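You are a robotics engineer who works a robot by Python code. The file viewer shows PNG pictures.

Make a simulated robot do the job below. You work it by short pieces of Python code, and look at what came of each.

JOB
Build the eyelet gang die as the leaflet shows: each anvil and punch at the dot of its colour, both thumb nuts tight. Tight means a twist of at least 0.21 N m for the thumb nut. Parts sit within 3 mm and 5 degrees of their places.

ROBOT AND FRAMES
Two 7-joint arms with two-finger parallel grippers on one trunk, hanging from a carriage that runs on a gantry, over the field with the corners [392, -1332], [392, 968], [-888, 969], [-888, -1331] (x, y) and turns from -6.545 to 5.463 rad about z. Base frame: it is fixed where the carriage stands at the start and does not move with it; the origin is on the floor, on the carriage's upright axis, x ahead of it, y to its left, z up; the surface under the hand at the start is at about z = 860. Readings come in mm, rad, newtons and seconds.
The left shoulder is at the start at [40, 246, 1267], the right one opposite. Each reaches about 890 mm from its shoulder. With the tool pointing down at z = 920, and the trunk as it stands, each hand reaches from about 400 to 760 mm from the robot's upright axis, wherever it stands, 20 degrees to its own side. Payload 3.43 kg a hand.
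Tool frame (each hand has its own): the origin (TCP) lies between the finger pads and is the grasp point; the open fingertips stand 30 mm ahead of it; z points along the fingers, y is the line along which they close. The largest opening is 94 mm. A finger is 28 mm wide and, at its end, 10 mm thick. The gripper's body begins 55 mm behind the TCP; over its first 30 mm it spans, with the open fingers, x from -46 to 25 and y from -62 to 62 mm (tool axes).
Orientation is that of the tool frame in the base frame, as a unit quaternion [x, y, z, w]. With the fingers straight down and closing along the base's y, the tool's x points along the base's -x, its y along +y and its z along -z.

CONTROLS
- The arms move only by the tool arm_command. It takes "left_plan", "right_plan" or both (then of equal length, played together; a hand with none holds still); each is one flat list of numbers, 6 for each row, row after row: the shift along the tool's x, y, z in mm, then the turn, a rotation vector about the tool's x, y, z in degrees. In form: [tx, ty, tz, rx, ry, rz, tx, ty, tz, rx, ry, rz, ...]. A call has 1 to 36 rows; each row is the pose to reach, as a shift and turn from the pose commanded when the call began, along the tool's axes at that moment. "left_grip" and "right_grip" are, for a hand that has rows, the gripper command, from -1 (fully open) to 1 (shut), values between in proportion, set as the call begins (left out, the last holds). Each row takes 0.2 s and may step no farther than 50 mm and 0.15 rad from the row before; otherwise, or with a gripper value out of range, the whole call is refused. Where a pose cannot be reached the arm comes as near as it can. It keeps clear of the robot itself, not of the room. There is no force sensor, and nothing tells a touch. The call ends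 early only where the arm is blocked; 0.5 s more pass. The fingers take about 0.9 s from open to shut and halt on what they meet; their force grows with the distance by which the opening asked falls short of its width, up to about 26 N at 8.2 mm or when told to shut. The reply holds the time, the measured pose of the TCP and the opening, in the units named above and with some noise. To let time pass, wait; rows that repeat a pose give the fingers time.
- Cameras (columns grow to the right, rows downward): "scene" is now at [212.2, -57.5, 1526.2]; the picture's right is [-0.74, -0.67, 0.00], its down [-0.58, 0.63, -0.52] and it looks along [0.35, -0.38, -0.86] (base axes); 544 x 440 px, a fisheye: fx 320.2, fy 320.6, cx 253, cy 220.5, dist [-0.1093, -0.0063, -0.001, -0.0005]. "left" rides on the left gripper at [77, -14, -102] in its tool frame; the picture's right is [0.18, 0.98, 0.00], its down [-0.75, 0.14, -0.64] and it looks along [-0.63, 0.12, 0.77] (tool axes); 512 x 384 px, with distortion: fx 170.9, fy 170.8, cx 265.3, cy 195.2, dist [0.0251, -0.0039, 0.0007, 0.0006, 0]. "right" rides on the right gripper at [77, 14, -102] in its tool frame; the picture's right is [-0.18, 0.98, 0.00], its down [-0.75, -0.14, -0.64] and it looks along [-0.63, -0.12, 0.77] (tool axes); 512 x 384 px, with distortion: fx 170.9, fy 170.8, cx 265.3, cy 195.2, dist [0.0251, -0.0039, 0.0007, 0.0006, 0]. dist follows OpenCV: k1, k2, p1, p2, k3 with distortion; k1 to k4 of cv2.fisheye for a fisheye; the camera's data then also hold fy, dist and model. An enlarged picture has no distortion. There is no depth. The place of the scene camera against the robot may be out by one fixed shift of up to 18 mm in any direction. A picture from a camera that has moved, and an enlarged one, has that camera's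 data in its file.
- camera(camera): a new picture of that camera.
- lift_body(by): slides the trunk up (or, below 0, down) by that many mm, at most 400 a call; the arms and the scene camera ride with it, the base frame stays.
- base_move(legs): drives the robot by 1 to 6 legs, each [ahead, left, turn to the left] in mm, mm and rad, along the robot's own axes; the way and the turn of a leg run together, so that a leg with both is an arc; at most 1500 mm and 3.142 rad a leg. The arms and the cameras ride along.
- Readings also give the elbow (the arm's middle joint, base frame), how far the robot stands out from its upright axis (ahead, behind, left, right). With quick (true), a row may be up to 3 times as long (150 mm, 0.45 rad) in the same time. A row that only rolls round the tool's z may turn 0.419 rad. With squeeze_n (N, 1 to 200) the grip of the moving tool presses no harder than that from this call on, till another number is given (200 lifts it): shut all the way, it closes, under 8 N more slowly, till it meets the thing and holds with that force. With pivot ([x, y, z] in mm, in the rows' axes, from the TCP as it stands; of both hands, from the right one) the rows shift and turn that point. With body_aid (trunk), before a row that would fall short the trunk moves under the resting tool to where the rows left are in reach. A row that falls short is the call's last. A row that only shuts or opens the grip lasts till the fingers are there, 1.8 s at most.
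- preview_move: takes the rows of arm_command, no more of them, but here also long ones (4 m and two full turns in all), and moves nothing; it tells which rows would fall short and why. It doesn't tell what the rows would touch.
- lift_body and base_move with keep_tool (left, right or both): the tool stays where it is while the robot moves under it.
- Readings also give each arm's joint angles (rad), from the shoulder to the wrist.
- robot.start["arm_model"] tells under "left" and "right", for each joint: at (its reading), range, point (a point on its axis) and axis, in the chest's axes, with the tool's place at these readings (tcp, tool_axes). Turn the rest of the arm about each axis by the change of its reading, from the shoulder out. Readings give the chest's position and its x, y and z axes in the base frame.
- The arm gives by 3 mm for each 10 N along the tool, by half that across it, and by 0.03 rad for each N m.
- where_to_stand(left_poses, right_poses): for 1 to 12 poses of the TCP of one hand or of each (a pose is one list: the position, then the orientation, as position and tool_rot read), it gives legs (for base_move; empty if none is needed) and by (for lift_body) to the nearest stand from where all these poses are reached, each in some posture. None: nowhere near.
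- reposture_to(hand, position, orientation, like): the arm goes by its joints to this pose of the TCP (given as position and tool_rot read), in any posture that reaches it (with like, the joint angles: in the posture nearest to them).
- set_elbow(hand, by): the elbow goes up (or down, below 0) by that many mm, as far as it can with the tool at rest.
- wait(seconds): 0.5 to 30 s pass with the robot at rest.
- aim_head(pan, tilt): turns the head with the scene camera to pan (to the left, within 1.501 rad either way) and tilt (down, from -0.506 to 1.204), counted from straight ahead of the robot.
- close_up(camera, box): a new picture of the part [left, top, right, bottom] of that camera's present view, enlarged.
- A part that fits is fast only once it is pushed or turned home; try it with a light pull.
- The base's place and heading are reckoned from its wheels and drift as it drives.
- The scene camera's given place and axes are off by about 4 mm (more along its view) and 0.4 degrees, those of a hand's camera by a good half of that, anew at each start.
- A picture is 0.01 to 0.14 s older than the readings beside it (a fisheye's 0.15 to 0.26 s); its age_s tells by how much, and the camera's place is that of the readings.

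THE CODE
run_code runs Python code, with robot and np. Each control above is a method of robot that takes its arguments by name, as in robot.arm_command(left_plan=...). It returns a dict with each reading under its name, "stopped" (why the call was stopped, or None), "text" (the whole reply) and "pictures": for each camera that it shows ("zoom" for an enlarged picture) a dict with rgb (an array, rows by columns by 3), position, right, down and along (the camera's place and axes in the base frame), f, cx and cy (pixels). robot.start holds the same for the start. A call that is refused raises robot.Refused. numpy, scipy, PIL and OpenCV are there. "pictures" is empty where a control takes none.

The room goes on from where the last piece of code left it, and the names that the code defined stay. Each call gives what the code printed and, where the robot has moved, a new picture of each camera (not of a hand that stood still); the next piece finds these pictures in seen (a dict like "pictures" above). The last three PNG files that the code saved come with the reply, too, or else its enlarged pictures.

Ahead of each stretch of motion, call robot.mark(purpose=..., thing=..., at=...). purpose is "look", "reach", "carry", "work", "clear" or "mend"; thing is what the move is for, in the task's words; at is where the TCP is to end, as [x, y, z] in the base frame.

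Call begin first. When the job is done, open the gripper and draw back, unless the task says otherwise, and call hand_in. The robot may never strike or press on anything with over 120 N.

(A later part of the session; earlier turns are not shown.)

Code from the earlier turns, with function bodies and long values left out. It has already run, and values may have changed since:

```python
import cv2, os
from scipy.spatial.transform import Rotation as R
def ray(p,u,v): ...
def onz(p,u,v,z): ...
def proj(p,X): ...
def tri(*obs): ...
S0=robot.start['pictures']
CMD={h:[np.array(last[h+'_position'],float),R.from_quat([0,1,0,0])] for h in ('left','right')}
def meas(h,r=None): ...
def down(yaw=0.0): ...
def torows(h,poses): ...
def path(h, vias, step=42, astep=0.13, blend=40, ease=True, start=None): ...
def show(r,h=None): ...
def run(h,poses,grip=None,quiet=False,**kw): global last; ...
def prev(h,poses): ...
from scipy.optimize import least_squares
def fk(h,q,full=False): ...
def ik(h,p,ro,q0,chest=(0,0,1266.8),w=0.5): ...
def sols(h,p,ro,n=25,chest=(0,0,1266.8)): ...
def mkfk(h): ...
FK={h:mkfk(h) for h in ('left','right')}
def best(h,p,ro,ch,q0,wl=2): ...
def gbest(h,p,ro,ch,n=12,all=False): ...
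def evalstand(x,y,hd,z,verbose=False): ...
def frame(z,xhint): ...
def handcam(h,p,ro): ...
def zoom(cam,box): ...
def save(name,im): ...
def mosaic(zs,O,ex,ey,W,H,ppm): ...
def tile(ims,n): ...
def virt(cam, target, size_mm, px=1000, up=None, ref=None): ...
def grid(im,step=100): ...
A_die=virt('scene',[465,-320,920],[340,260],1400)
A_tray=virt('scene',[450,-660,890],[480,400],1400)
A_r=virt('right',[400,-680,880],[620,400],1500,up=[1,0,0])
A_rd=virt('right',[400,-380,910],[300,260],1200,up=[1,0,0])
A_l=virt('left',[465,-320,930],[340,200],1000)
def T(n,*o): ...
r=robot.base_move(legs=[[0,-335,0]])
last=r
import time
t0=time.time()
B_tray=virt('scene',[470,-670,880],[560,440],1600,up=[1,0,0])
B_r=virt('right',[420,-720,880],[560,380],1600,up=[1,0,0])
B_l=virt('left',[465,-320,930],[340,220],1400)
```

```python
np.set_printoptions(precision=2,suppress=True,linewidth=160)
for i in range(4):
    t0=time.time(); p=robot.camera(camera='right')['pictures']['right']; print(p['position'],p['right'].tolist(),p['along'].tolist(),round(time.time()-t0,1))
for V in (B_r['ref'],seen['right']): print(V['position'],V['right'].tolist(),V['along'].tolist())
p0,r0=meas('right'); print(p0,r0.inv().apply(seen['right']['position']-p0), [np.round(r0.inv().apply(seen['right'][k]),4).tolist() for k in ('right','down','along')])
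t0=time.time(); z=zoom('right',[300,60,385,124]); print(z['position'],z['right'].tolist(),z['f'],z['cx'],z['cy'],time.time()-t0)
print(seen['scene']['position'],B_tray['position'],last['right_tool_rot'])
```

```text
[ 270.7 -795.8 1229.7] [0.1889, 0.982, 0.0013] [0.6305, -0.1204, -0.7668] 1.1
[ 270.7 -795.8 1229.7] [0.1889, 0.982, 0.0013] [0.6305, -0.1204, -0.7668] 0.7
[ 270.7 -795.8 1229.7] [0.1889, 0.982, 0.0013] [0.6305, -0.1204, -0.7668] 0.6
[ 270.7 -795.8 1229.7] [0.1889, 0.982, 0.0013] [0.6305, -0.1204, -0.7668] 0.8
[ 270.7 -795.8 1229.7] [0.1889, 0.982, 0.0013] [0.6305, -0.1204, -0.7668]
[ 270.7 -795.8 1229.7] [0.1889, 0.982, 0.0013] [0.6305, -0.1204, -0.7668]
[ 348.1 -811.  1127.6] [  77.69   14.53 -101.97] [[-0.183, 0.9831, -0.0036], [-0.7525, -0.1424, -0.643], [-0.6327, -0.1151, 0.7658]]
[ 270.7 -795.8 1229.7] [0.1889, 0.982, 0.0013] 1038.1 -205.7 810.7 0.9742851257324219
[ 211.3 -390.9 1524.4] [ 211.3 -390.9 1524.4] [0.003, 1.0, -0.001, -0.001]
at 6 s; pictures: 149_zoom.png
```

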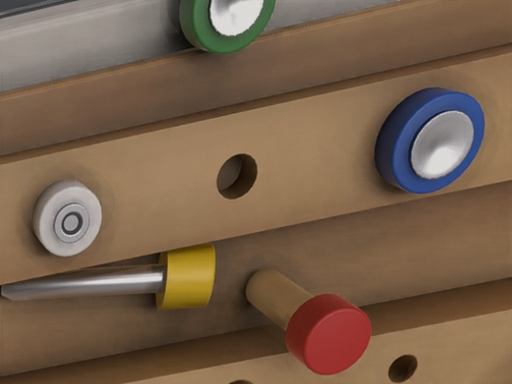

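```python
from scipy.ndimage import map_coordinates, gaussian_filter, gaussian_filter1d
def rect(V,C,half,ppm=10):
    n=int(2*half*ppm); g=(np.arange(n)-n/2)/ppm
    gx,gy=np.meshgrid(g,g)
    X=np.stack([C[0]-gy,C[1]-gx,np.full(gx.shape,C[2])],-1)   # image up = +x, right = -y
    uv=proj(V,X.reshape(-1,3)).reshape(n,n,2).astype(np.float32)
    return cv2.remap(V['rgb'],uv[...,0],uv[...,1],cv2.INTER_CUBIC)
def fitcirc(V,C,r0,win=1.8,it=3,arc=None,fixr=False,dbg=None,normal=None):
    C=np.array(C,float); im=cv2.GaussianBlur(V['rgb'].astype(np.float32),(0,0),0.7); im=np.sqrt(np.maximum(im,0)+8)
    th=np.linspace(0,2*np.pi,72,endpoint=False)
    if arc is not None: th=np.radians(np.linspace(arc[0],arc[1],60))
    e=np.stack([np.cos(th),np.sin(th),0*th],1); r=r0
    for k in range(it):
        w=win if k==0 else min(win,0.9 if k==1 else 0.6)
        rs=r+np.arange(-w,w+1e-6,0.04)
        X=C+e[:,None,:]*rs[None,:,None]
        uv=proj(V,X.reshape(-1,3))
        s=np.stack([map_coordinates(im[...,c],[uv[:,1],uv[:,0]],order=1,mode='nearest') for c in range(3)],-1).reshape(len(th),len(rs),3)
        g=np.linalg.norm(gaussian_filter1d(s,3,axis=1,order=1,mode='nearest'),axis=2)
        i=g.argmax(1); P=(C+e*rs[i][:,None])[:,:2]
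        f=(lambda a:np.linalg.norm(P-a[:2],axis=1)-r0) if fixr else (lambda a:np.linalg.norm(P-a[:2],axis=1)-a[2])
        so=least_squares(f,[C[0],C[1],r],loss='cauchy',f_scale=0.12)
        C[:2]=so.x[:2]; r=r0 if fixr else so.x[2]
    inl=float((np.abs(so.fun)<0.2).mean())
    if dbg is not None:
        half=r0+5; ppm=80/half; t=rect(V,C,half,ppm); t=np.ascontiguousarray(t); n=t.shape[0]
        for a in np.linspace(0,2*np.pi,24,endpoint=False): cv2.circle(t,(int(round(n/2+r*ppm*np.cos(a))),int(round(n/2+r*ppm*np.sin(a)))),1,(255,0,255),-1)
        cv2.putText(t,'%.1f %.2f'%(2*r,inl),(2,12),0,0.4,(255,255,0),1); dbg.append(t)
    return C,r,inl
def camM(V):
    M=np.stack([V['right'],V['down'],V['along']],1).astype(float); u,_,vt=np.linalg.svd(M); return u@vt
OBS=[]   # (feature, camera, view id, epoch, camera position, camera matrix, direction in camera frame)
def addobs(name,V,C,vid,epoch='B'):
    ref=V.get('ref',V); d=np.array(C,float)-np.array(V['position']); d/=np.linalg.norm(d)
    M=camM(V.get('calref',ref))
    OBS.append(dict(f=name,cam=V['cam'],vid=vid,ep=epoch,o=np.array(ref['position'],float),M=camM(ref),d=M.T@d))
B_die=virt('scene',[465,-320,900],[300,300],1100,up=[1,0,0]); save('a.png',grid(B_die['rgb']))
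cols=['g','w','r','y','b']
RAD={}
for c,d in zip(cols,[11,9,13,10,11]): RAD['Dh'+c]=d/2; RAD['Gh'+c]=d/2; RAD['Kh'+c]=d/2-0.5
for c in cols: RAD['Dd'+c]=RAD['Gd'+c]=RAD['Kd'+c]=4.5
for n in ('Gh1','Gh2','Kh1','Kh2','Oh1','Oh2'): RAD[n]=6.5
ZZ=dict(D=880.5,G=881,K=888,O=863)
seeds={
 'A_die':(A_die,'A',dict(Dhg=(889,753),Dhw=(774,685),Dhr=(662,619),Dhy=(552,554),Dhb=(446,491),Ddg=(959,656),Ddw=(845,590),Ddr=(734,526),Ddy=(626,463),Ddb=(520,403),Oh1=(551,36),Gh1=(1177,156),Ghg=(1267,76),Gdg=(1310,105))),
 'A_tray':(A_tray,'A',dict(Gh1=(471,880),Ghg=(525,790),Gdg=(569,803),Gdw=(612,729),Ghr=(608,648),Kh1=(274,805),Kdg=(376,731),Kdw=(422,661),Kdr=(467,594),Kdy=(508,531),Kdb=(548,471),Kh2=(554,394),Oh2=(213,512))),
 'A_r':(A_r,'A',dict(Gh1=(377,206),Ghg=(488,237),Gdg=(485,274),Gdw=(571,297),Gdb=(792,354),Gh2=(863,342),Kh1=(400,35),Kdg=(503,107),Kdw=(586,136))),
 'A_rd':(A_rd,'A',dict(Dhg=(447,541),Dhw=(432,433),Ddg=(560,511))),
 'B_tray':(B_tray,'B',dict(Oh1=(163,82),Oh2=(748,215),Kh1=(390,358),Kh2=(972,470),Kdg=(505,422),Kdw=(602,440),Kdr=(696,457),Kdy=(786,474),Kdb=(874,490),Khg=(507,381),Khw=(604,399),Khr=(696,417),Khy=(786,434),Khb=(873,451),Gh1=(370,556),Gh2=(968,650),Gdg=(489,619),Gdw=(589,634),Gdr=(685,648),Gdy=(778,662),Gdb=(868,675),Ghg=(491,575),Ghw=(591,591),Ghr=(686,605),Ghb=(867,634))),
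 'B_r':(B_r,'B',dict(Oh1=(248,178),Kh1=(328,300),Kh2=(837,230),Kdg=(409,320),Khg=(415,288),Gh1=(309,452),Gh2=(843,394),Gdg=(394,477),Gdw=(475,469),Gdr=(559,460),Ghg=(400,442),Ghw=(480,433))),
 'B_l':(B_l,'B',dict(Dhg=(909,589),Dhw=(783,599),Dhr=(654,610),Dhy=(524,621),Dhb=(391,632),Ddg=(881,516),Ddw=(762,525),Ddr=(642,534),Ddy=(520,544),Ddb=(395,553),Gh1=(694,250),Kh1=(510,231),Gdg=(739,205),Kdg=(565,187),Kdr=(584,122),Gdr=(743,138),Oh2=(335,148),Gh2=(716,53),Kh2=(576,38))),
}
dbg=[]; FITS={}
for vid,(V,ep,fs) in seeds.items():
    for n,(u,v) in fs.items():
        C,r_,inl=fitcirc(V,onz(V,u,v,ZZ[n[0]]),RAD[n],dbg=dbg); FITS[vid,n]=(C,r_,inl)
        cv2.putText(dbg[-1],vid+' '+n,(2,150),0,0.4,(255,255,0),1)
save('b.png',tile(dbg,12))
```

```text
at 6 s; pictures: a.png, b.png
```

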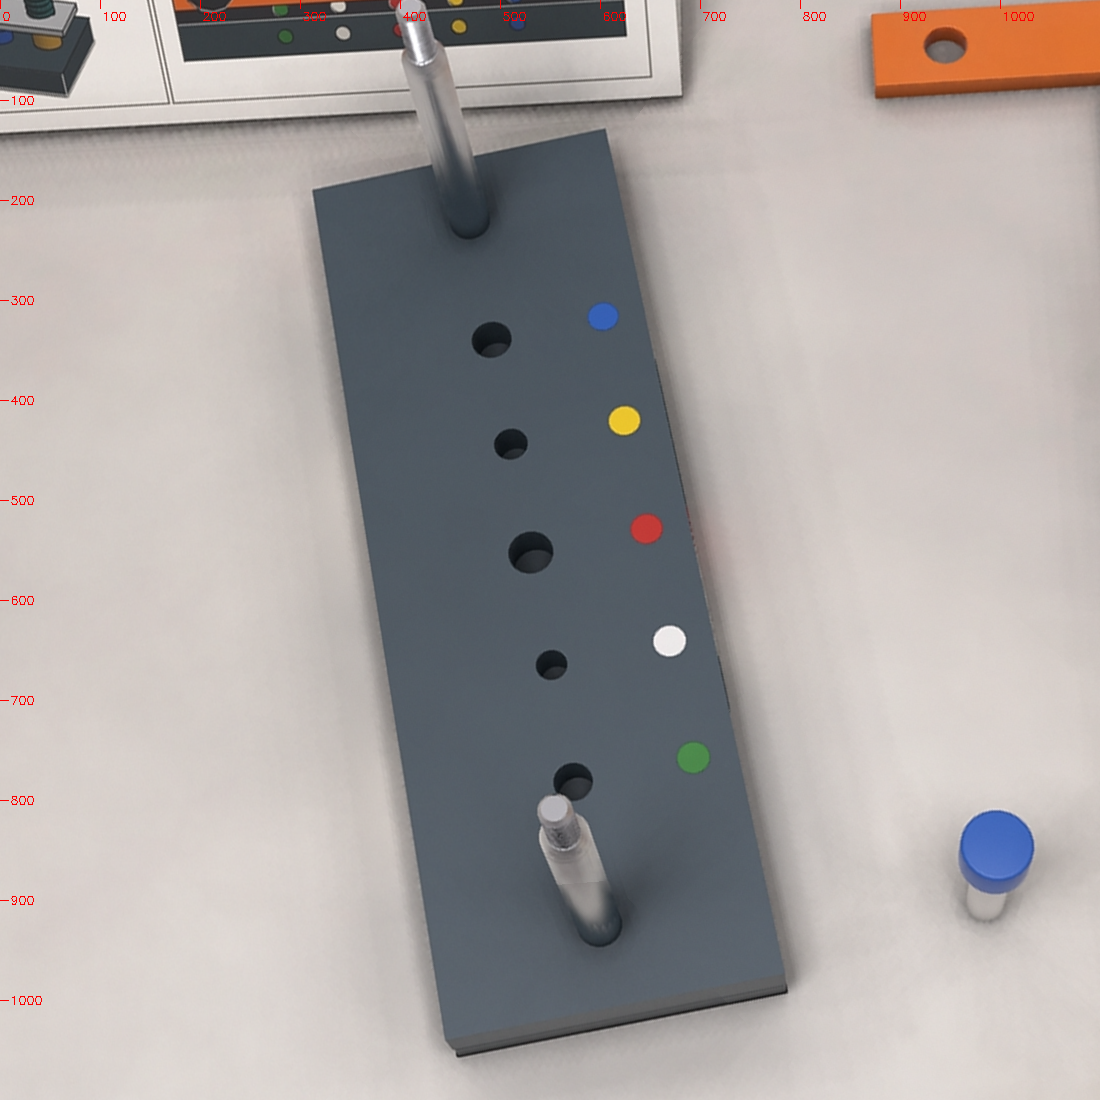

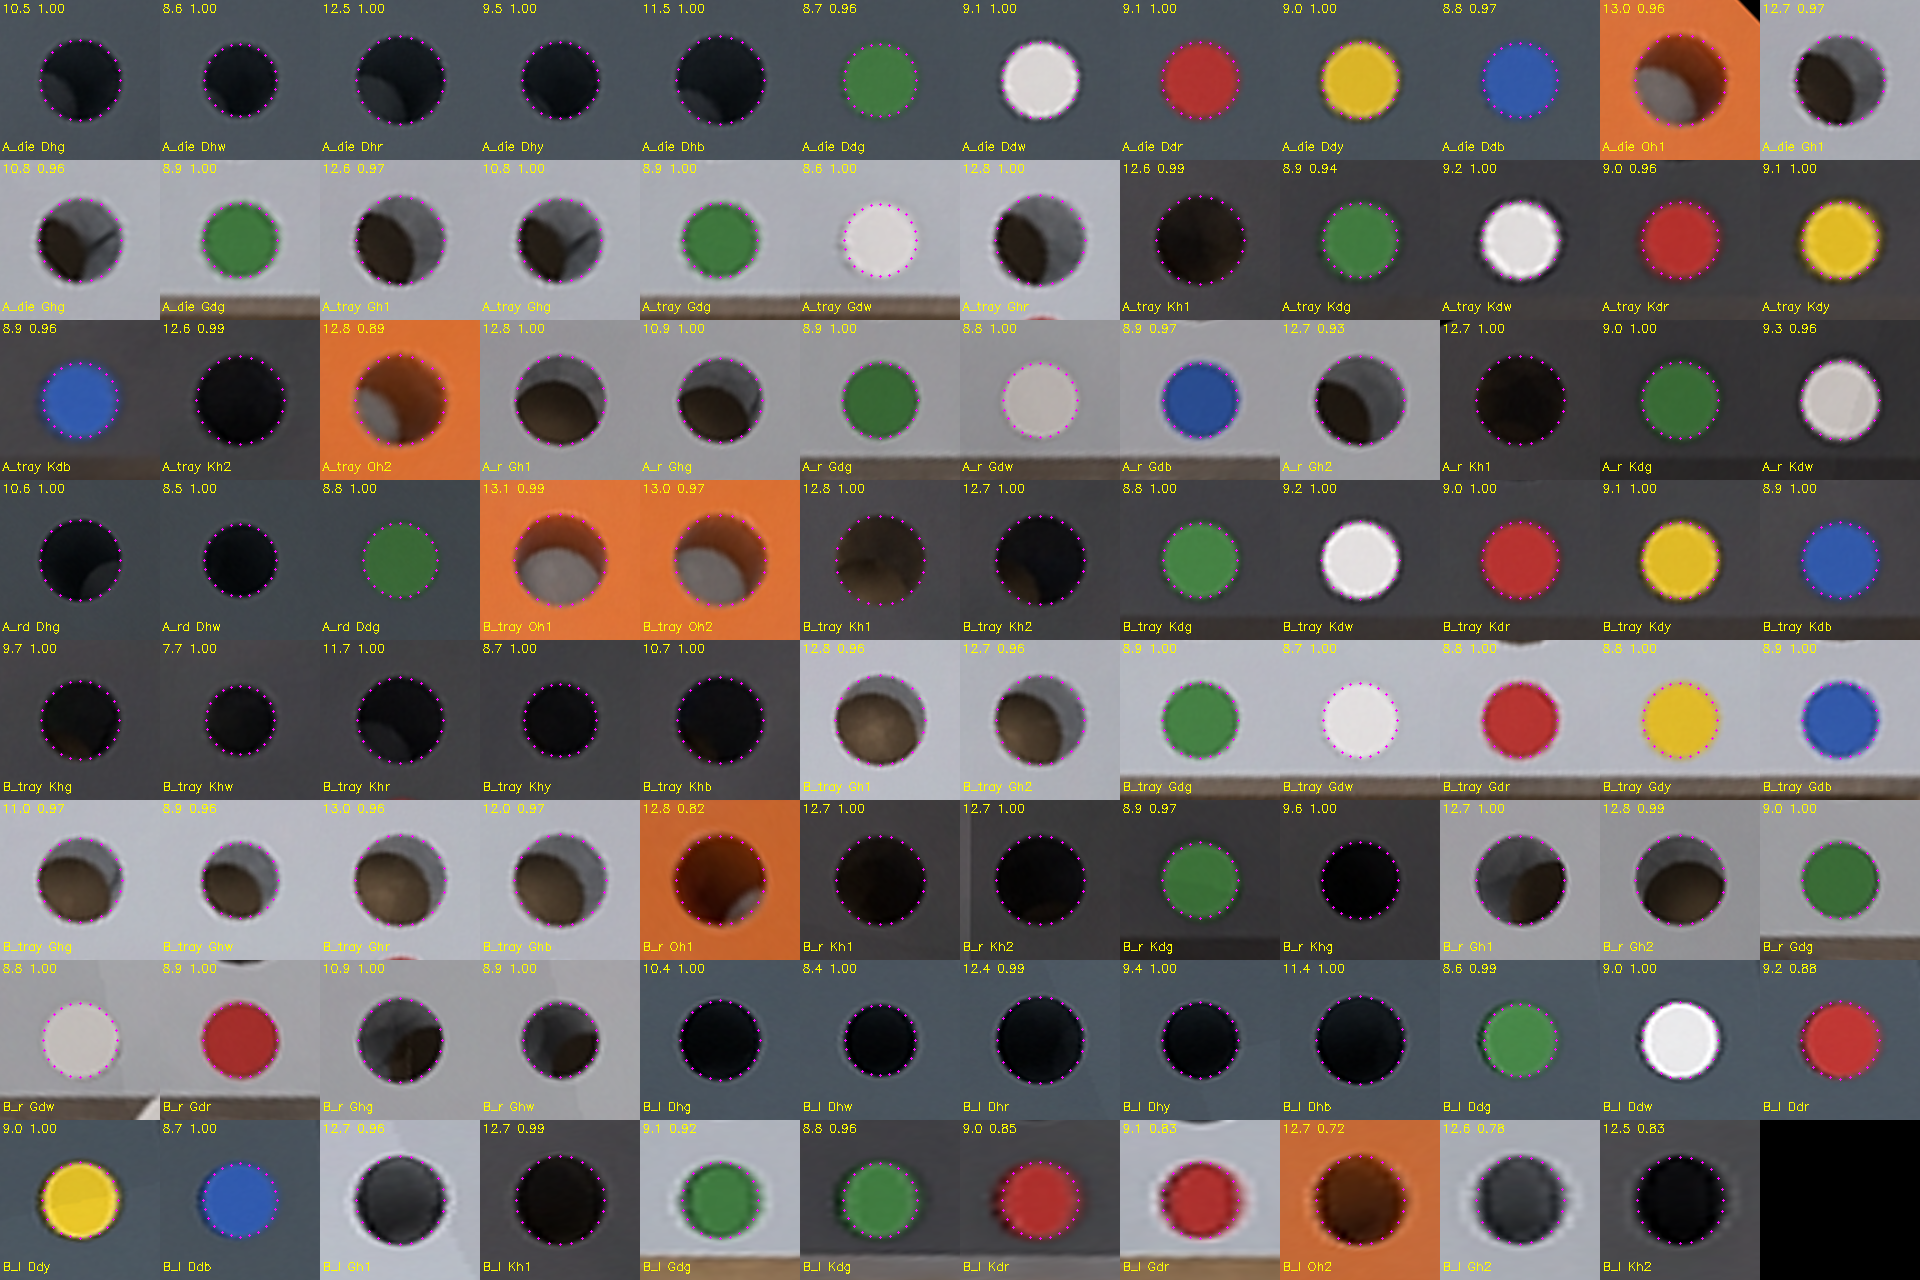

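```python
seeds['B_die']=(B_die,'B',dict(Dhg=(573,781),Dhw=(551,665),Dhr=(531,552),Dhy=(511,444),Dhb=(491,339),Ddg=(693,757),Ddw=(669,640),Ddr=(646,528),Ddy=(624,420),Ddb=(602,316)))
for c,d in zip(cols,[10.6,8.6,12.6,9.6,11.6]): RAD['Dh'+c]=d/2; RAD['Gh'+c]=d/2+0.2; RAD['Kh'+c]=d/2-0.4
for n in ('Gh1','Gh2','Kh1','Kh2'): RAD[n]=6.4
for n,(u,v) in seeds['B_die'][2].items(): FITS['B_die',n]=fitcirc(B_die,onz(B_die,u,v,880.5),RAD[n])
OBS=[]; F3={}
for (vid,n),(C,r_,inl) in FITS.items():
    V,ep,_=seeds[vid]; addobs(n,V,C,ep+V['cam'],ep); F3.setdefault(n,C.copy())
CAL={c:np.zeros(6) for c in ('scene','left','right')}
def BA(vs=(0.15,0.0005),verbose=True,extra=None):
    global CAL,VIEWC,EPA
    fs=sorted({o['f'] for o in OBS}); vids=sorted({o['vid'] for o in OBS}); cams=['scene','left','right']
    fi=np.array([fs.index(o['f']) for o in OBS]); vi=np.array([vids.index(o['vid']) for o in OBS]); ci=np.array([cams.index(o['cam']) for o in OBS])
    O=np.array([o['o'] for o in OBS]); M=np.array([o['M'] for o in OBS]); D=np.array([o['d'] for o in OBS]); isA=np.array([o['ep']=='A' for o in OBS])
    W=np.array([o.get('w',1.0) for o in OBS])
    nf=len(fs); nv=len(vids)
    grp={g:[i for i,f in enumerate(fs) if f[0]==g and f[1]=='h'] for g in 'DGKO'}; grpd={g:[i for i,f in enumerate(fs) if f[0]==g and f[1]=='d'] for g in 'DGK'}
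    def un(x): return x[:18].reshape(3,6),x[18:21],x[21:21+6*nv].reshape(nv,6),x[21+6*nv:].reshape(nf,3)
    def geo(x):
        c,a,v,P=un(x); X=P[fi].copy()
        Xa=R.from_rotvec([0,0,a[2]/1000]).apply(X-[450,-500,0])+[450+a[0],-500+a[1],0]; X[isA]=Xa[isA]
        cc=c[ci]+v[vi]
        L=np.einsum('nji,nj->ni',M,X-O)-cc[:,:3]
        L=R.from_rotvec(cc[:,3:]/1000).inv().apply(L); dist=np.linalg.norm(L,axis=1)
        return L-D*dist[:,None],dist
    def f(x):
        c,a,v,P=un(x); e,dist=geo(x)
        sig=0.04+dist*np.where(ci==0,0.00008,0.00025)
        res=[(e/sig[:,None]*W[:,None]).ravel(),c[0]/[12,12,12,7,7,7],c[1]/[2.5,2.5,2.5,4,4,4],c[2]/[2.5,2.5,2.5,4,4,4],a/[5,5,10],(v/([vs[0]]*3+[vs[1]*1000]*3)).ravel()]
        for g in list(grp.values())+list(grpd.values()):
            if len(g)>1: res.append((P[g,2]-P[g,2].mean())/0.05)
        if extra: res.append(extra(c))
        return np.concatenate(res)
    x0=np.concatenate([CAL[c] for c in cams]+[np.zeros(3),np.zeros(6*nv)]+[F3[n] for n in fs])
    so=least_squares(f,x0,loss='soft_l1',f_scale=2,x_scale='jac')
    c,a,v,P=un(so.x); e,_=geo(so.x); cov=np.linalg.inv(so.jac.T@so.jac); sd=np.sqrt(np.diag(cov))
    for i,k in enumerate(cams): CAL[k]=c[i]
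    for i,n in enumerate(fs): F3[n]=P[i]
    VIEWC={k:v[i] for i,k in enumerate(vids)}; EPA=a
    if verbose:
        for i,k in enumerate(cams): print(k,c[i],'+-',sd[6*i:6*i+6])
        print('epoch A',a,'cost',round(so.cost,1),'n',len(OBS))
        for i,k in enumerate(vids): print(k,(vi==i).sum(),'rms %.2f'%np.sqrt((e[vi==i]**2).sum(1).mean()),v[i])
    return so
so=BA()
for n in sorted(F3): print(n,F3[n],end='; ')
```

```text
scene [-0.79 -5.19  6.96  2.37  1.14 -3.12] +- [1.94 1.96 2.38 1.27 1.58 2.06]
left [ 0.72 -0.02 -1.72 -0.1   1.52 -0.76] +- [2.1  2.31 1.98 0.94 1.52 2.16]
right [-0.26 -0.64  1.39 -1.7  -2.32  0.75] +- [2.43 1.95 1.97 1.74 1.64 1.82]
epoch A [0.55 0.91 0.38] cost 9.3 n 105
Aright 12 rms 0.03 [ 0.05 -0.04  0.02  0.21  0.14  0.17]
Ascene 27 rms 0.04 [ 0.03 -0.05 -0.02  0.62  0.19 -0.14]
Bleft 19 rms 0.06 [ 0.   -0.   -0.01 -0.    0.02 -0.01]
Bright 12 rms 0.07 [-0.05  0.03 -0.02 -0.24 -0.17 -0.16]
Bscene 35 rms 0.02 [-0.03  0.05  0.02 -0.6  -0.18  0.12]
Ddb [ 548.47 -340.3   882.21]; Ddg [ 414.69 -363.8   882.2 ]; Ddr [ 481.6  -352.03  882.19]; Ddw [ 448.14 -357.91  882.19]; Ddy [ 515.02 -346.15  882.2 ]; Dhb [ 542.79 -307.81  881.96]; Dhg [ 409.02 -331.34  881.97]; Dhr [ 475.9  -319.56  881.97]; Dhw [ 442.46 -325.46  881.97]; Dhy [ 509.36 -313.68  881.96]; Gdb [ 459.15 -698.77  886.12]; Gdg [ 459.4  -563.12  886.11]; Gdr [ 459.31 -630.97  886.11]; Gdw [ 459.32 -597.06  886.13]; Gdy [ 459.24 -664.86  886.12]; Gh1 [ 474.95 -523.21  885.97]; Gh2 [ 474.56 -738.73  885.98]; Ghb [ 474.66 -698.82  885.98]; Ghg [ 474.91 -563.15  885.98]; Ghr [ 474.8  -631.01  885.98]; Ghw [ 474.85 -597.09  885.98]; Kdb [ 527.   -698.85  892.23]; Kdg [ 527.22 -563.18  892.23]; Kdr [ 527.11 -631.03  892.23]; Kdw [ 527.16 -597.08  892.23]; Kdy [ 527.04 -664.93  892.23];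 Kh1 [ 542.82 -523.31  891.94]; Kh2 [ 542.46 -738.8   891.94]; Khb [ 542.51 -698.93  891.94]; Khg [ 542.77 -563.22  891.94]; Khr [ 542.63 -631.07  891.94]; Khw [ 542.74 -597.18  891.94]; Khy [ 542.56 -665.01  891.94]; Oh1 [ 643.86 -444.3   865.77]; Oh2 [ 644.37 -659.82  865.76];
at 6 s; pictures: none, as the robot has not moved
```

```python
def cal(V,vc=None):
    raw=V.get('raw',V); ref=raw.get('ref',raw); c=CAL[raw['cam']]+(0 if vc is None else vc); M=camM(ref)
    M2=M@R.from_rotvec(c[3:]/1000).as_matrix(); Q=M2@M.T
    W=dict(raw); W['raw']=raw; W['position']=np.array(ref['position'],float)+M@c[:3]
    for k in ('right','down','along'): W[k]=Q@np.array(raw[k],float)
    W['calref']=dict(right=M2[:,0],down=M2[:,1],along=M2[:,2]); W['ref']=ref
    return W
cB_tray=cal(B_tray,VIEWC['Bscene']); cB_r=cal(B_r,VIEWC['Bright']); cB_l=cal(B_l,VIEWC['Bleft']); cB_die=cal(B_die,VIEWC['Bscene'])
def multi(name,views,r0,dbg=None,win=1.5,add=False,arc=None):
    X,_=tri(*[(V,u,v) for V,u,v,_ in views])
    for it in range(2):
        o=[];rr_=[]
        for V,u,v,vid in views:
            C,r_,inl=fitcirc(V,onz(V,u,v,X[2]) if it==0 else X,r0,win=win if it==0 else 0.8,dbg=dbg if it else None); o.append((V,*proj(V,C))); rr_.append(r_)
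            if it and add: addobs(name,V,C,vid)
        X,e=tri(*o); r0=np.mean(rr_)
    print(name,X,'d %.1f'%(2*r0),e); F3[name]=X; RAD[name]=r0
    return X
dbg=[]
for n,a,b,r0 in [('Ra1',(361,958),(278,776),5.3),('Ra4',(813,997),(679,758),5.3),('Rp1',(386,757),(283,605),5.7),('Rp3',(690,793),(537,585),4),('Rp4',(830,810),(674,574),6),('Rp5',(964,826),(818,563),4.5)]:
    multi(n,[(cB_tray,*a,'Bscene'),(cB_r,*b,'Bright')],r0,dbg,add=True)
for n,a,b,r0 in [('an_y',(198,1052),(138,871),6.5),('an_r',(534,963),(383,763),9.3),('an_b',(687,977),(521,756),8.3),('an_w',(967,1001),(819,742),5),('an_g',(831,1124),(684,886),7.2),
   ('pu_g',(576,747),(358,562),9),('pu_w',(740,717),(510,502),9),('pu_r',(834,856),(595,614),9),('nut1',(1105,1061),(1020,788),15),('nut2',(1266,1022),(1245,717),15),('sp1',(1399,1133),(1478,830),10),('sp2',(1412,982),(1477,636),10)]:
    multi(n,[(cB_tray,*a,'Bscene'),(cB_r,*b,'Bright')],r0,dbg)
multi('pu_b',[(cB_die,997,846,0),(cB_l,994,277,0)],9,dbg)
T('spr1',(cB_tray,1247,357),(cB_r,1151,31)); T('spr2',(cB_tray,1276,481),(cB_r,1196,134))
T('post1 top',(cB_die,554,808),(cB_l,1115,198))
T('post2 top',(cB_die,410,5),(cB_l,146,250))
T('die c',(cB_die,445,1039),(cB_l,1198,681)); T('die cb',(cB_die,457,1057),(cB_l,1184,750))
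T('tray c',(cB_tray,1319,1131),(cB_r,1366,839))
save('b.png',tile(dbg,12))
```

```text
Ra1 [ 347.23 -531.05  879.94] d 10.2 [0.1, 0.1]
Ra4 [ 347.01 -680.7   879.89] d 11.2 [0.1, 0.1]
Rp1 [ 407.04 -531.15  893.73] d 11.2 [0.0, 0.0]
Rp3 [ 406.94 -630.9   893.73] d 8.2 [0.1, 0.1]
Rp4 [ 406.86 -680.77  893.8 ] d 12.2 [0.1, 0.1]
Rp5 [ 406.72 -730.63  893.87] d 9.2 [0.1, 0.1]
an_y [ 315.27 -485.07  883.75] d 11.8 [0.2, 0.2]
an_r [ 347.12 -580.97  893.8 ] d 17.9 [0.1, 0.1]
an_b [ 347.05 -630.84  893.74] d 15.8 [0.1, 0.1]
an_w [ 346.97 -730.32  893.66] d 10.3 [0.3, 0.3]
an_g [ 305.69 -684.97  883.72] d 13.7 [0.2, 0.2]
pu_g [ 407.07 -581.15  928.47] d 17.3 [0.0, 0.0]
pu_w [ 423.41 -634.85  928.41] d 17.6 [0.0, 0.0]
pu_r [ 381.89 -666.88  928.71] d 17.3 [0.1, 0.1]
nut1 [ 332.85 -790.19  881.52] d 29.0 [0.1, 0.1]
nut2 [ 350.65 -857.95  881.55] d 29.0 [0.1, 0.1]
sp1 [ 314.73 -913.25  881.41] d 21.2 [0.2, 0.2]
sp2 [ 370.91 -925.19  882.03] d 21.3 [0.0, 0.0]
pu_b [ 378.24 -439.79  920.53] d 17.5 [0.1, 0.1]
spr1 [ 611.89 -861.4   895.91] [0.6, 0.6]
spr2 [ 559.81 -870.62  896.  ] [0.4, 0.4]
post1 top [ 369.86 -338.35  992.14] [0.1, 0.1]
post2 top [ 582.42 -301.23  992.44] [0.4, 0.4]
die c [ 340.4  -297.94  882.26] [0.1, 0.1]
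die cb [ 339.92 -297.7   859.16] [0.1, 0.1]
tray c [ 316.09 -888.85  866.52] [0.3, 0.3]
at 6 s; pictures: b.png
```

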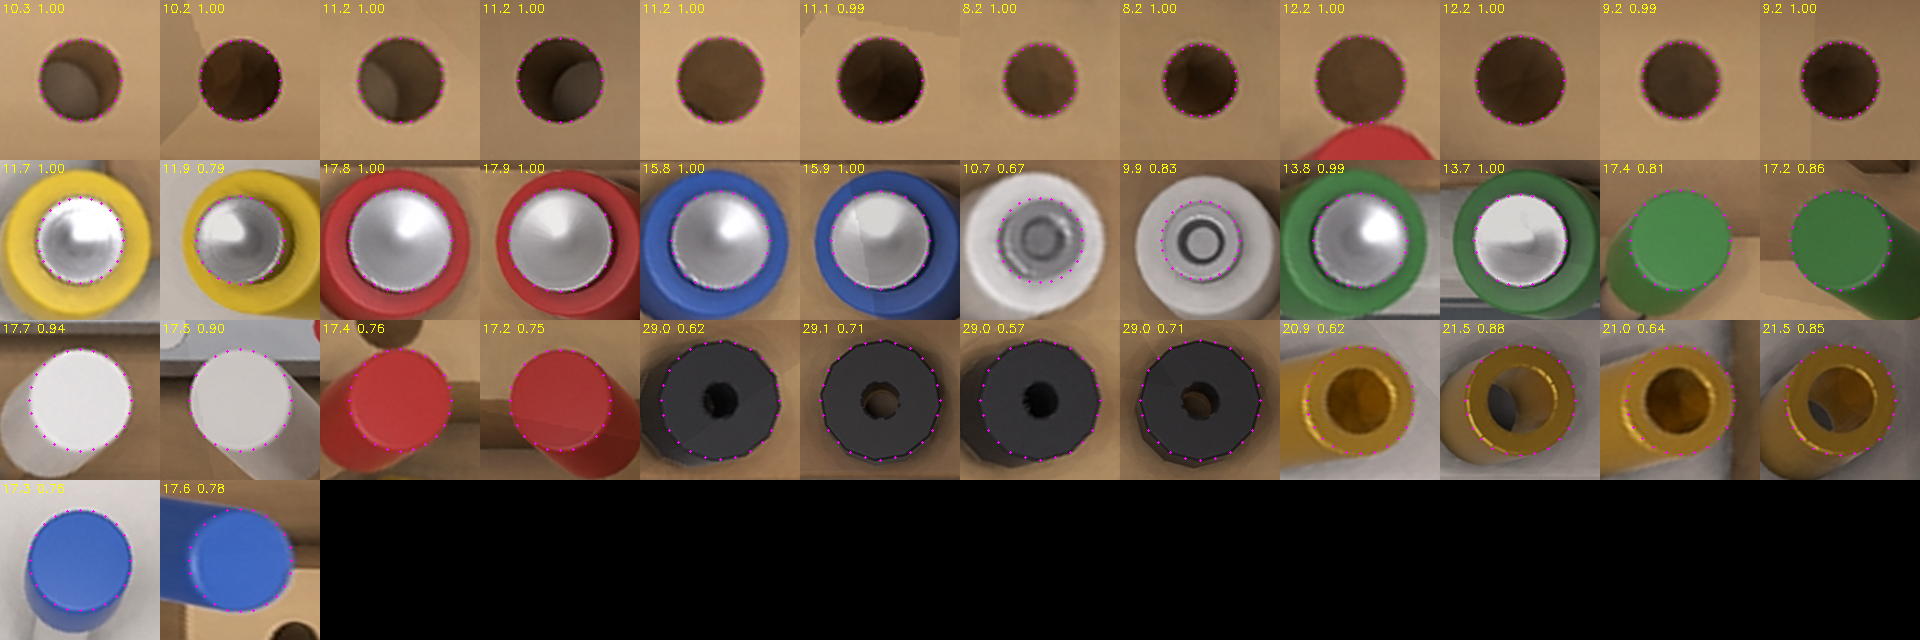

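```python
CH=np.array(last['chest position'])
tgt=np.array([360,-728,1050.])
qq,e,m,j=best('right',tgt,down(180),CH,np.array([1.9,1.1,-2.1,2.2,-1.2,0.1,-0.7])); print(qq,e,m,j)
robot.mark(purpose='reach',thing='white anvil',at=[347,-730,913])
r=robot.reposture_to(hand='right',position=tgt.tolist(),orientation=down(180).as_quat().tolist(),like=qq.tolist()); last=r
CMD['right']=[tgt,down(180)]; print(r['text']); show(r,'right')
```

```text
[ 2.46  1.28 -2.42  2.2  -1.46  0.19 -0.75] 0.05401682398172045 0.006302474335944552 5
time: 11.6
left_position: [444.0, -68.7, 1026.1]
left_tool_rot: [0.626, -0.564, 0.4, 0.36]
left_width: 93.9
left_joint angles: [1.641, 1.386, -1.988, 1.894, -0.431, 0.785, -2.231]
left_elbow: [132.9, 241.4, 1258.0]
right_position: [359.4, -729.5, 1050.2]
right_tool_rot: [1.0, -0.002, -0.001, -0.001]
right_width: 93.9
right_joint angles: [2.45, 1.281, -2.391, 2.187, -1.47, 0.206, -0.754]
right_elbow: [128.3, -897.9, 1338.3]
trunk travel left (down, up): [-498.0, 283.0]
robot x, y, heading: [0.3, -331.9, -0.012]
stands out: [505.0, 94.0, 645.0, 644.0]
chest position: [-0.7, -333.3, 1262.7]
chest axes: [[1.0, -0.0046, -0.0001], [0.0046, 1.0, -0.0001], [0.0001, 0.0001, 1.0]]
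head pan, tilt: [-0.833, 1.03]
right pos [ 359.4 -729.5 1050.2] err [-0.6 -1.5  0.2] roterr [0.11, 0.11, -0.23] w 93.9 j [2.45, 1.281, -2.391, 2.187, -1.47, 0.206, -0.754]
t 11.6 stopped None chest [-0.7, -333.3, 1262.7]
at 12 s; pictures: scene, right
```

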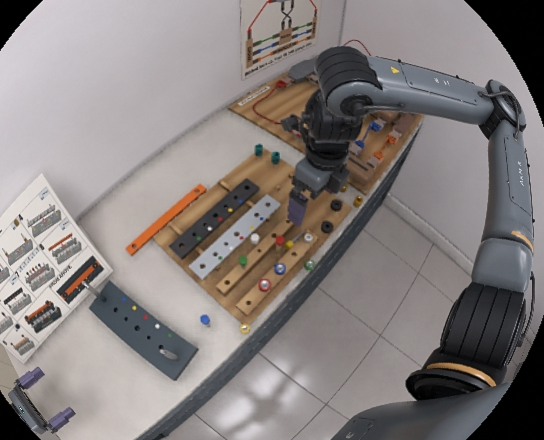

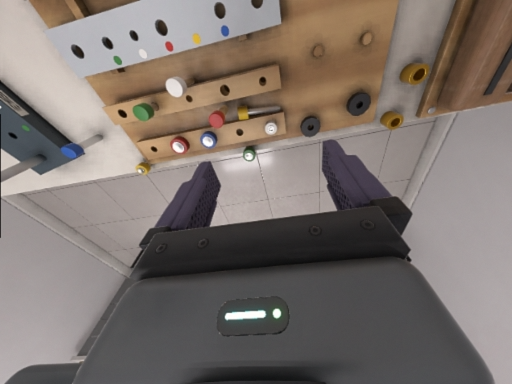

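```python
def refpic(cam):
    p=robot.camera(camera=cam)['pictures'][cam]; p['cam']=cam; return p
def zoomat(cam,ref,uv,mag=6):
    h,w=ref['rgb'].shape[:2]; bw=np.array([w,w if cam=='scene' else h])/mag*(0.85 if cam=='scene' else 1)
    c=np.clip(uv,bw/2,np.array([w,h])-bw/2)
    z=zoom(cam,[c[0]-bw[0]/2,c[1]-bw[1]/2,c[0]+bw[0]/2,c[1]+bw[1]/2]); z['cam']=cam; z['ref']=ref
    return z
def inside(V,X,r,m=3):
    uv=proj(V,np.array(X)+np.array([[r,r,0],[r,-r,0],[-r,r,0],[-r,-r,0]])); h,w=V['rgb'].shape[:2]
    return (uv.min(0)>m).all() and (uv.max(0)<np.array([w,h])-m).all()
def look(cam,names,vid=None,win=1.5,dbg=None,ref=None,mininl=0.8,vc=None):
    ref=ref or refpic(cam); cr=cal(ref,vc); zs=[]; out={}
    for n in names:
        X=F3[n]; r0=RAD[n]
        if (X-cr['position'])@cr['along']<20 or not inside(cr,X,r0+1,1): print(n,'not in view'); continue
        z=next((z for z in zs if inside(z,X,r0+win+1)),None)
        if z is None:
            px=np.ptp(proj(cr,X+np.array([[1,1,0],[1,-1,0],[-1,1,0],[-1,-1,0]])*(r0+win+2)),axis=0).max()
            z=cal(zoomat(cam,ref,proj(cr,X),min(6,(300 if cam!='scene' else 380)/px)),vc); zs.append(z)
        C,r_,inl=fitcirc(z,X,r0,win=win,dbg=dbg)
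        if dbg is not None: cv2.putText(dbg[-1],cam[0]+' '+n,(2,150),0,0.4,(255,255,0),1)
        ok=inl>=mininl and abs(r_-r0)<0.35
        out[n]=(C,r_,inl,z,ok)
        if ok and vid: addobs(n,z,C,vid)
    print(cam,' '.join('%s(%.2f,%.2f)%s'%(n,*(o[0]-F3[n])[:2],'' if o[4] else '!') for n,o in out.items()))
    return out
dbg=[]
o=look('right',['Gh1','Ghg','Gdg','Gdw','Gdr','Gdy','Gdb','Ghr','Ghb','Ra1','Ra4','Rp1','Rp4','Rp5','Ddg'],win=3.2,dbg=dbg,vid='R1')
save('b.png',tile(dbg,8))
```

```text
Ghb not in view
right Gh1(-2.58,-1.88) Ghg(-2.22,-1.66) Gdg(-2.11,-1.84) Gdw(-1.87,-1.59) Gdr(-1.52,-1.65) Gdy(-1.19,-1.55) Gdb(-0.83,-1.44) Ghr(-1.58,-1.41) Ra1(-2.33,-2.71) Ra4(-1.03,-2.40) Rp1(-2.33,-2.25) Rp4(-1.02,-1.83) Rp5(-0.60,-1.78) Ddg(-0.06,-0.09)!
at 12 s; pictures: b.png
```

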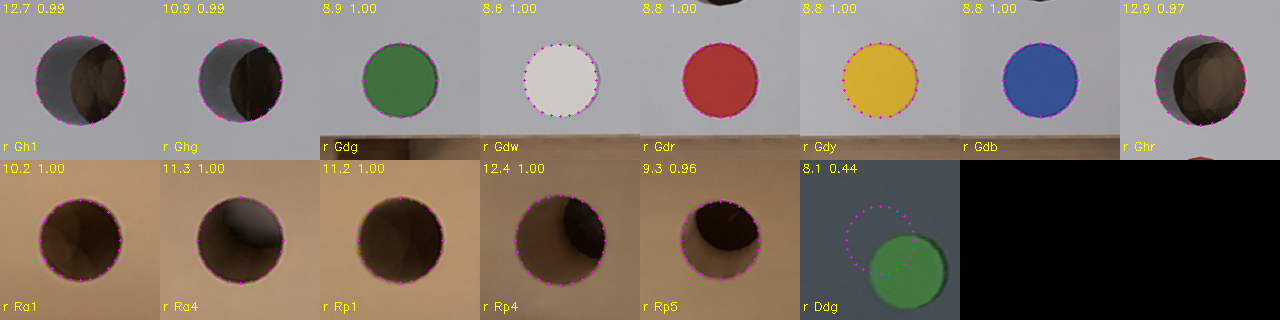

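```python
so=BA()
for n in ('Dhg','Dhb','Ra1','Ra4','Gh1','Gh2'): print(n,F3[n])
# tool pose from the camera's given pose
MN={'right':np.stack([[-0.1837,0.983,0],[-0.7533,-0.141,-0.6423],[-0.6314,-0.1176,0.7665]],1),'left':np.stack([[0.1837,0.983,0],[-0.7533,0.141,-0.6423],[-0.6314,0.1176,0.7665]],1)}
for nm,rd,V in (('start',robot.start,S0['right']),('B',None,B_r['ref']),('R1',last,seen['right'])):
    print(nm,V['position'],camM(V).round(4).tolist())
    if rd:
        ch=np.array(rd['chest position']); A=np.array(rd['chest axes']).T
        p,Rm,_,_=FK['right'](np.array(rd['right_joint angles'])); p=ch+A@p; Rm=A@Rm
        print('  fk',p,'read',rd['right_position'],'cam in fk tool',Rm.T@(V['position']-p),(Rm.T@camM(V)).T.round(4).tolist())
        pm,rm=meas('right',rd); print('  cam in read tool',rm.inv().apply(V['position']-pm),(rm.as_matrix().T@camM(V)).T.round(4).tolist())
```

```text
scene [-0.11 -4.94  6.27  2.66  0.91 -2.95] +- [1.06 1.31 2.18 1.13 1.41 1.93]
left [ 0.91  0.85 -1.95 -0.19  1.25 -1.35] +- [1.7  2.1  1.92 0.92 1.4  2.02]
right [-0.88 -1.02  0.87 -1.91 -4.    1.6 ] +- [0.34 1.24 1.47 1.   1.53 1.72]
epoch A [ 0.21  0.05 -0.85] cost 44.7 n 130
Aright 12 rms 0.06 [ 0.06 -0.12  0.13  0.47  0.52 -0.19]
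Ascene 27 rms 0.04 [ 0.04 -0.06 -0.03  0.54  0.43  0.35]
Bleft 19 rms 0.06 [ 0.    0.   -0.01 -0.    0.02 -0.02]
Bright 18 rms 0.08 [-0.06  0.09 -0.09 -0.47  0.5  -1.14]
Bscene 41 rms 0.03 [-0.04  0.06  0.03 -0.52 -0.42 -0.37]
R1 13 rms 0.09 [ 0.    0.02 -0.03 -0.03 -3.76  3.68]
Dhg [ 408.76 -331.19  881.21]
Dhb [ 542.82 -307.55  881.2 ]
Ra1 [ 346.84 -531.36  879.26]
Ra4 [ 346.74 -681.33  879.05]
Gh1 [ 474.93 -523.44  885.19]
Gh2 [ 474.66 -739.47  885.19]
start [ 273.6 -462.4 1230.5] [[0.1837, 0.7534, 0.6314], [0.983, -0.141, -0.1176], [0.0004, 0.6423, -0.7665]]
  fk [ 350.61 -476.46 1127.83] read [352.8, -476.7, 1128.1] cam in fk tool [  76.93   13.96 -102.75] [[-0.1837, 0.983, -0.0012], [-0.7539, -0.1417, -0.6415], [-0.6308, -0.1169, 0.7671]]
  cam in read tool [  79.17   14.46 -102.4 ] [[-0.1856, 0.9826, -0.0004], [-0.7531, -0.1425, -0.6423], [-0.6312, -0.1189, 0.7665]]
B [ 270.7 -795.8 1229.7] [[0.1889, 0.7529, 0.6305], [0.982, -0.1456, -0.1203], [0.0012, 0.6419, -0.7668]]
R1 [ 435.5 -742.9 1152.3] [[-0.1857, -0.752, -0.6325], [-0.9826, 0.1403, 0.1217], [-0.0027, 0.644, -0.765]]
  fk [ 360.16 -728.9  1050.75] read [359.4, -729.5, 1050.2] cam in fk tool [  75.22   13.45 -101.71] [[-0.1832, 0.9831, -0.0004], [-0.7534, -0.1406, -0.6424], [-0.6316, -0.1174, 0.7664]]
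  cam in read tool [  75.95   12.89 -102.28] [[-0.1818, 0.9833, 0.0011], [-0.7539, -0.1386, -0.6423], [-0.6314, -0.1176, 0.7665]]
at 12 s; pictures: none, as the robot has not moved
```

```python
so=BA(vs=(0.6,0.0025))
ref=refpic('right')
MOUNT=np.array([77,14,-102.])
def toolpose(V,h='right'):
    # tool pose that belongs to the raw (given) camera pose
    raw=V.get('raw',V); ref=raw.get('ref',raw); M=camM(ref); u,_,vt=np.linalg.svd(MN[h]); Rt=M@(u@vt).T
    return np.array(ref['position'])-Rt@(MOUNT*[1,1 if h=='right' else -1,1]),R.from_matrix(Rt)
def draw(V,pts,col=(255,255,0),im=None,line=False):
    im=np.ascontiguousarray(V['rgb'].copy()) if im is None else im
    uv=np.atleast_2d(proj(V,pts))
    if line: cv2.polylines(im,[np.round(uv*16).astype(np.int32)],False,col,1,cv2.LINE_AA,4)
    else:
        for u,v in uv: cv2.circle(im,(int(round(u*16)),int(round(v*16))),20,col,-1,cv2.LINE_AA,4)
    return im
tp,tr=toolpose(ref); print(tp,(tr*down(180).inv()).as_rotvec(degrees=True))
ims=[]; FZ0=[]
for sg in (-1,1):
    z=cal(zoomat('right',ref,proj(ref,tp+tr.apply([0,sg*48,20])),5)); FZ0.append(z)
    y=sg*46.95
    im=draw(z,tp+tr.apply([[14,y,0],[14,y,30],[-14,y,30],[-14,y,0]]),line=True); im=draw(z,tp+tr.apply([[14,y,30],[14,y+sg*10,30],[14,y+sg*10,0]]),im=im,line=True)
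    ims.append(cv2.resize(im,None,fx=1.6,fy=1.6,interpolation=cv2.INTER_CUBIC))
save('a.png',tile(ims,2))
ref=refpic('left'); ims=[]
for n in ('an_y','an_g','pu_b'):
    V=virt('left',F3[n]-[0,0,12 if n[0]=='a' else 45],[50,50],500,ref=ref); ims.append(V['rgb'])
save('b.png',tile(ims,3))
```

```text
scene [-0.13 -5.01  7.    2.73  0.99 -2.88] +- [1.33 1.55 2.29 2.18 2.29 2.65]
left [ 1.25  0.06 -1.34  0.1   0.74 -1.34] +- [1.87 2.22 1.95 2.21 2.37 2.66]
right [-0.68 -0.66  1.03 -1.07 -4.53  1.63] +- [0.53 1.27 1.49 1.69 2.15 2.22]
epoch A [-0.05  0.53 -1.9 ] cost 10.7 n 130
Aright 12 rms 0.03 [ 0.04 -0.16  0.24  0.58  0.73 -0.25]
Ascene 27 rms 0.04 [ 0.06 -0.03 -0.04  0.62  0.62  0.65]
Bleft 19 rms 0.06 [ 0.07  0.   -0.07  0.04  0.29 -0.52]
Bright 18 rms 0.04 [-0.06  0.18 -0.21 -1.65  0.96 -2.44]
Bscene 41 rms 0.02 [-0.06  0.02  0.06 -0.28 -0.49 -1.03]
R1 13 rms 0.03 [-0.02 -0.05  0.03  0.58 -4.17  3.87]
[ 358.36 -728.4  1050.48] [ 0.19  0.1  -0.12]
at 12 s; pictures: a.png, b.png
```

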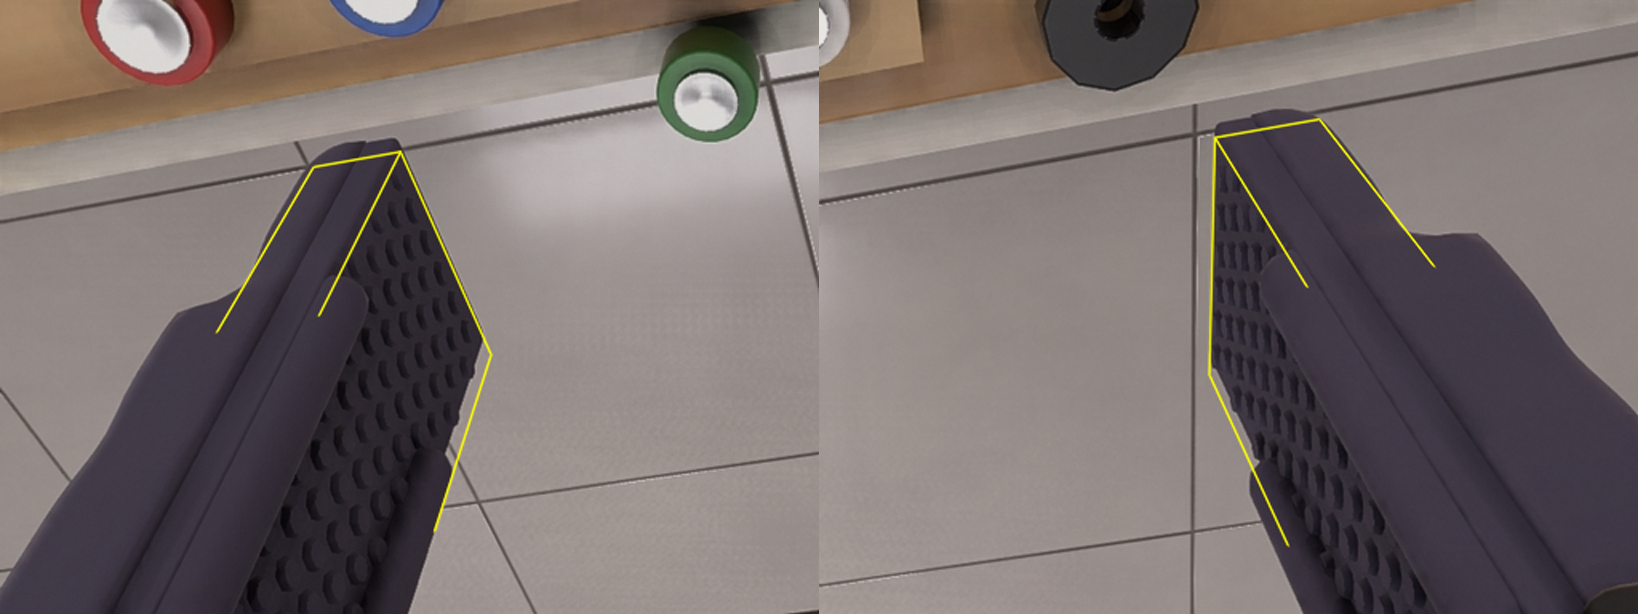

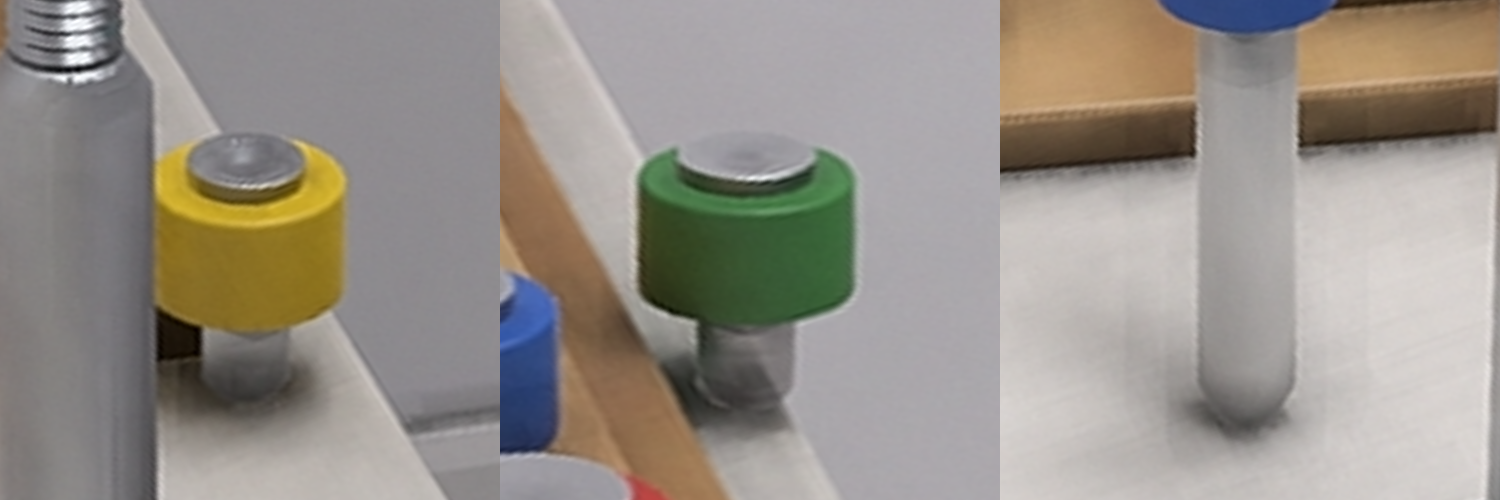

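```python
cB_tray=cal(B_tray,VIEWC['Bscene']); cB_r=cal(B_r,VIEWC['Bright']); cB_l=cal(B_l,VIEWC['Bleft']); cB_die=cal(B_die,VIEWC['Bscene'])
import io,contextlib
with contextlib.redirect_stdout(io.StringIO()):
  for n,a,b,r0 in [('an_y',(198,1052),(138,871),6),('an_r',(534,963),(383,763),9),('an_b',(687,977),(521,756),8),('an_w',(967,1001),(819,742),5),('an_g',(831,1124),(684,886),7),
   ('pu_g',(576,747),(358,562),8.7),('pu_w',(740,717),(510,502),8.7),('pu_r',(834,856),(595,614),8.7),('nut1',(1105,1061),(1020,788),14.5),('nut2',(1266,1022),(1245,717),14.5),('sp1',(1399,1133),(1478,830),10.5),('sp2',(1412,982),(1477,636),10.5)]:
    multi(n,[(cB_tray,*a,'Bscene'),(cB_r,*b,'Bright')],r0,win=1.0,add=(n!='an_w'))
  multi('pu_b',[(cB_die,997,846,'Bscene'),(cB_l,994,277,'Bleft')],8.7,add=True)
for n in ('an_w','an_y','an_r','an_b','an_g','Ra1','Ra4','Dhw'): print(n,F3[n])
def G(w): return float(np.clip(1-w/46.95,-1,1))
aw=F3['Ra4']+(F3['Ra4']-F3['Ra1'])/3; print(aw)
zr=F3['Ra4'][2]
gp=np.array([aw[0],aw[1],zr+3+30])
pl=path('right',[(gp+[0,0,45],down(180)),(gp,down(180))],step=32,blend=20)
print(robot.preview_move(right_plan=torows('right',pl))['text'])
r=run('right',pl,grip=G(36))
print(toolpose(refpic('right'))[0])
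```

```text
an_w [ 347.03 -731.13  893.31]
an_y [ 315.07 -485.73  883.34]
an_r [ 347.02 -581.64  893.48]
an_b [ 346.99 -631.53  893.45]
an_g [ 305.65 -685.75  883.41]
Ra1 [ 347.08 -531.7   879.61]
Ra4 [ 347.03 -681.48  879.51]
Dhw [ 442.24 -325.9   881.54]
[ 347.01 -731.4   879.47]
every row is in reach
right pos [ 346.6 -732.5  911.9] err [-0.41 -1.1  -0.61] roterr [-0.23, 0.0, 0.0] w 36.8 j [1.885, 1.328, -2.236, 2.115, -1.225, -0.12, -0.834]
t 13.1 stopped None chest [-1.6, -333.2, 1264.7]
[ 345.85 -731.51  912.27]
at 13 s; pictures: scene, right
```

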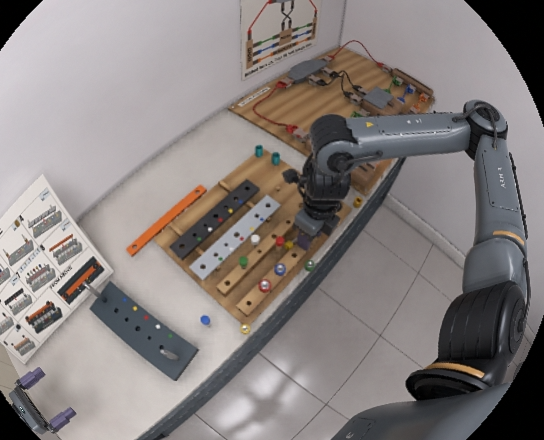

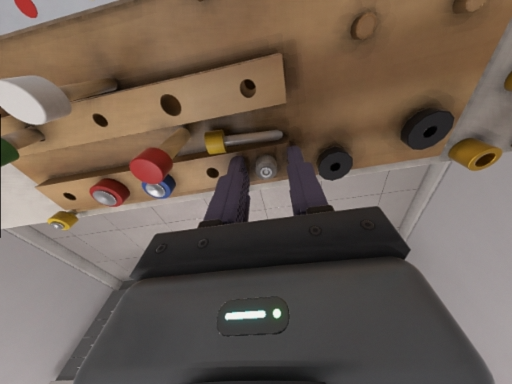

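```python
def pnp(ref,out,prior=(0.8,0.004),verbose=True):
    # view correction of one camera from fitted features of known place
    cam=ref['cam']; M=camM(ref); O=np.array(ref['position'],float); X=[];D=[]
    for n,(C,r_,inl,z,ok) in out.items():
        if not ok: continue
        d=C-z['position']; D.append(camM(z['calref']).T@d/np.linalg.norm(d)); X.append(F3[n])
    X=np.array(X);D=np.array(D)
    def geo(v):
        c=CAL[cam]+v; L=R.from_rotvec(c[3:]/1000).inv().apply((X-O)@M-c[:3]); dist=np.linalg.norm(L,axis=1); return L-D*dist[:,None],dist
    def f(v):
        e,dist=geo(v); return np.concatenate([(e/(0.04+dist*0.00025)[:,None]).ravel(),v/([prior[0]]*3+[prior[1]*1000]*3)])
    so=least_squares(f,np.zeros(6),loss='soft_l1',f_scale=2)
    if verbose: print(' pnp',cam,len(X),'rms %.2f'%np.sqrt((geo(so.x)[0]**2).sum(1).mean()),so.x)
    return so.x
def truetool(ref,vc,h='right'):
    tp,tr=toolpose(ref,h); a=cal(ref); b=cal(ref,vc); Q=R.from_matrix(camM(b)@camM(a).T)
    return b['position']+Q.apply(tp-a['position']),Q*tr
ref=refpic('right'); dbg=[]
o=look('right',['Ra1','Ra4','Rp3','Rp4','Rp5','Gdr','an_r','pu_r','nut1','nut2'],win=1.8,dbg=dbg,vid='R2',ref=ref)
vc=pnp(ref,o); tp,tr=truetool(ref,vc); print(tp,(tr*down(180).inv()).as_rotvec(degrees=True))
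z=cal(zoomat('right',ref,proj(cal(ref),aw+[0,0,8]),5),vc)
def circ(C,r,n=60): 
    th=np.linspace(0,2*np.pi,n); return np.array(C)+r*np.stack([np.cos(th),np.sin(th),0*th],1)
def fingers(z,tp,tr,w,im=None):
    for sg in (-1,1):
        y=sg*w/2; im=draw(z,tp+tr.apply([[14,y,0],[14,y,30],[-14,y,30],[-14,y,0]]),line=True,im=im)
    return im
im=fingers(z,tp,tr,36.8); im=draw(z,circ(aw+[0,0,12],9),im=im,line=True,col=(255,0,255)); im=draw(z,circ(aw+[0,0,14],5),im=im,line=True,col=(255,0,255))
save('a.png',cv2.resize(np.hstack([z['rgb'],im]),None,fx=1.5,fy=1.5,interpolation=cv2.INTER_CUBIC)); save('b.png',tile(dbg,10))
```

```text
Gdr not in view
right Ra1(1.44,0.95) Ra4(1.19,0.46) Rp3(1.11,0.46) Rp4(1.00,0.29) Rp5(0.91,0.35) an_r(1.31,0.74) pu_r(1.05,0.22)! nut1(1.72,0.93)! nut2(1.27,1.58)!
 pnp right 6 rms 0.04 [ 0.04  0.54  0.15 -1.89  4.77 -0.24]
[ 345.05 -732.01  912.66] [-0.29  0.07  0.12]
at 13 s; pictures: a.png, b.png
```

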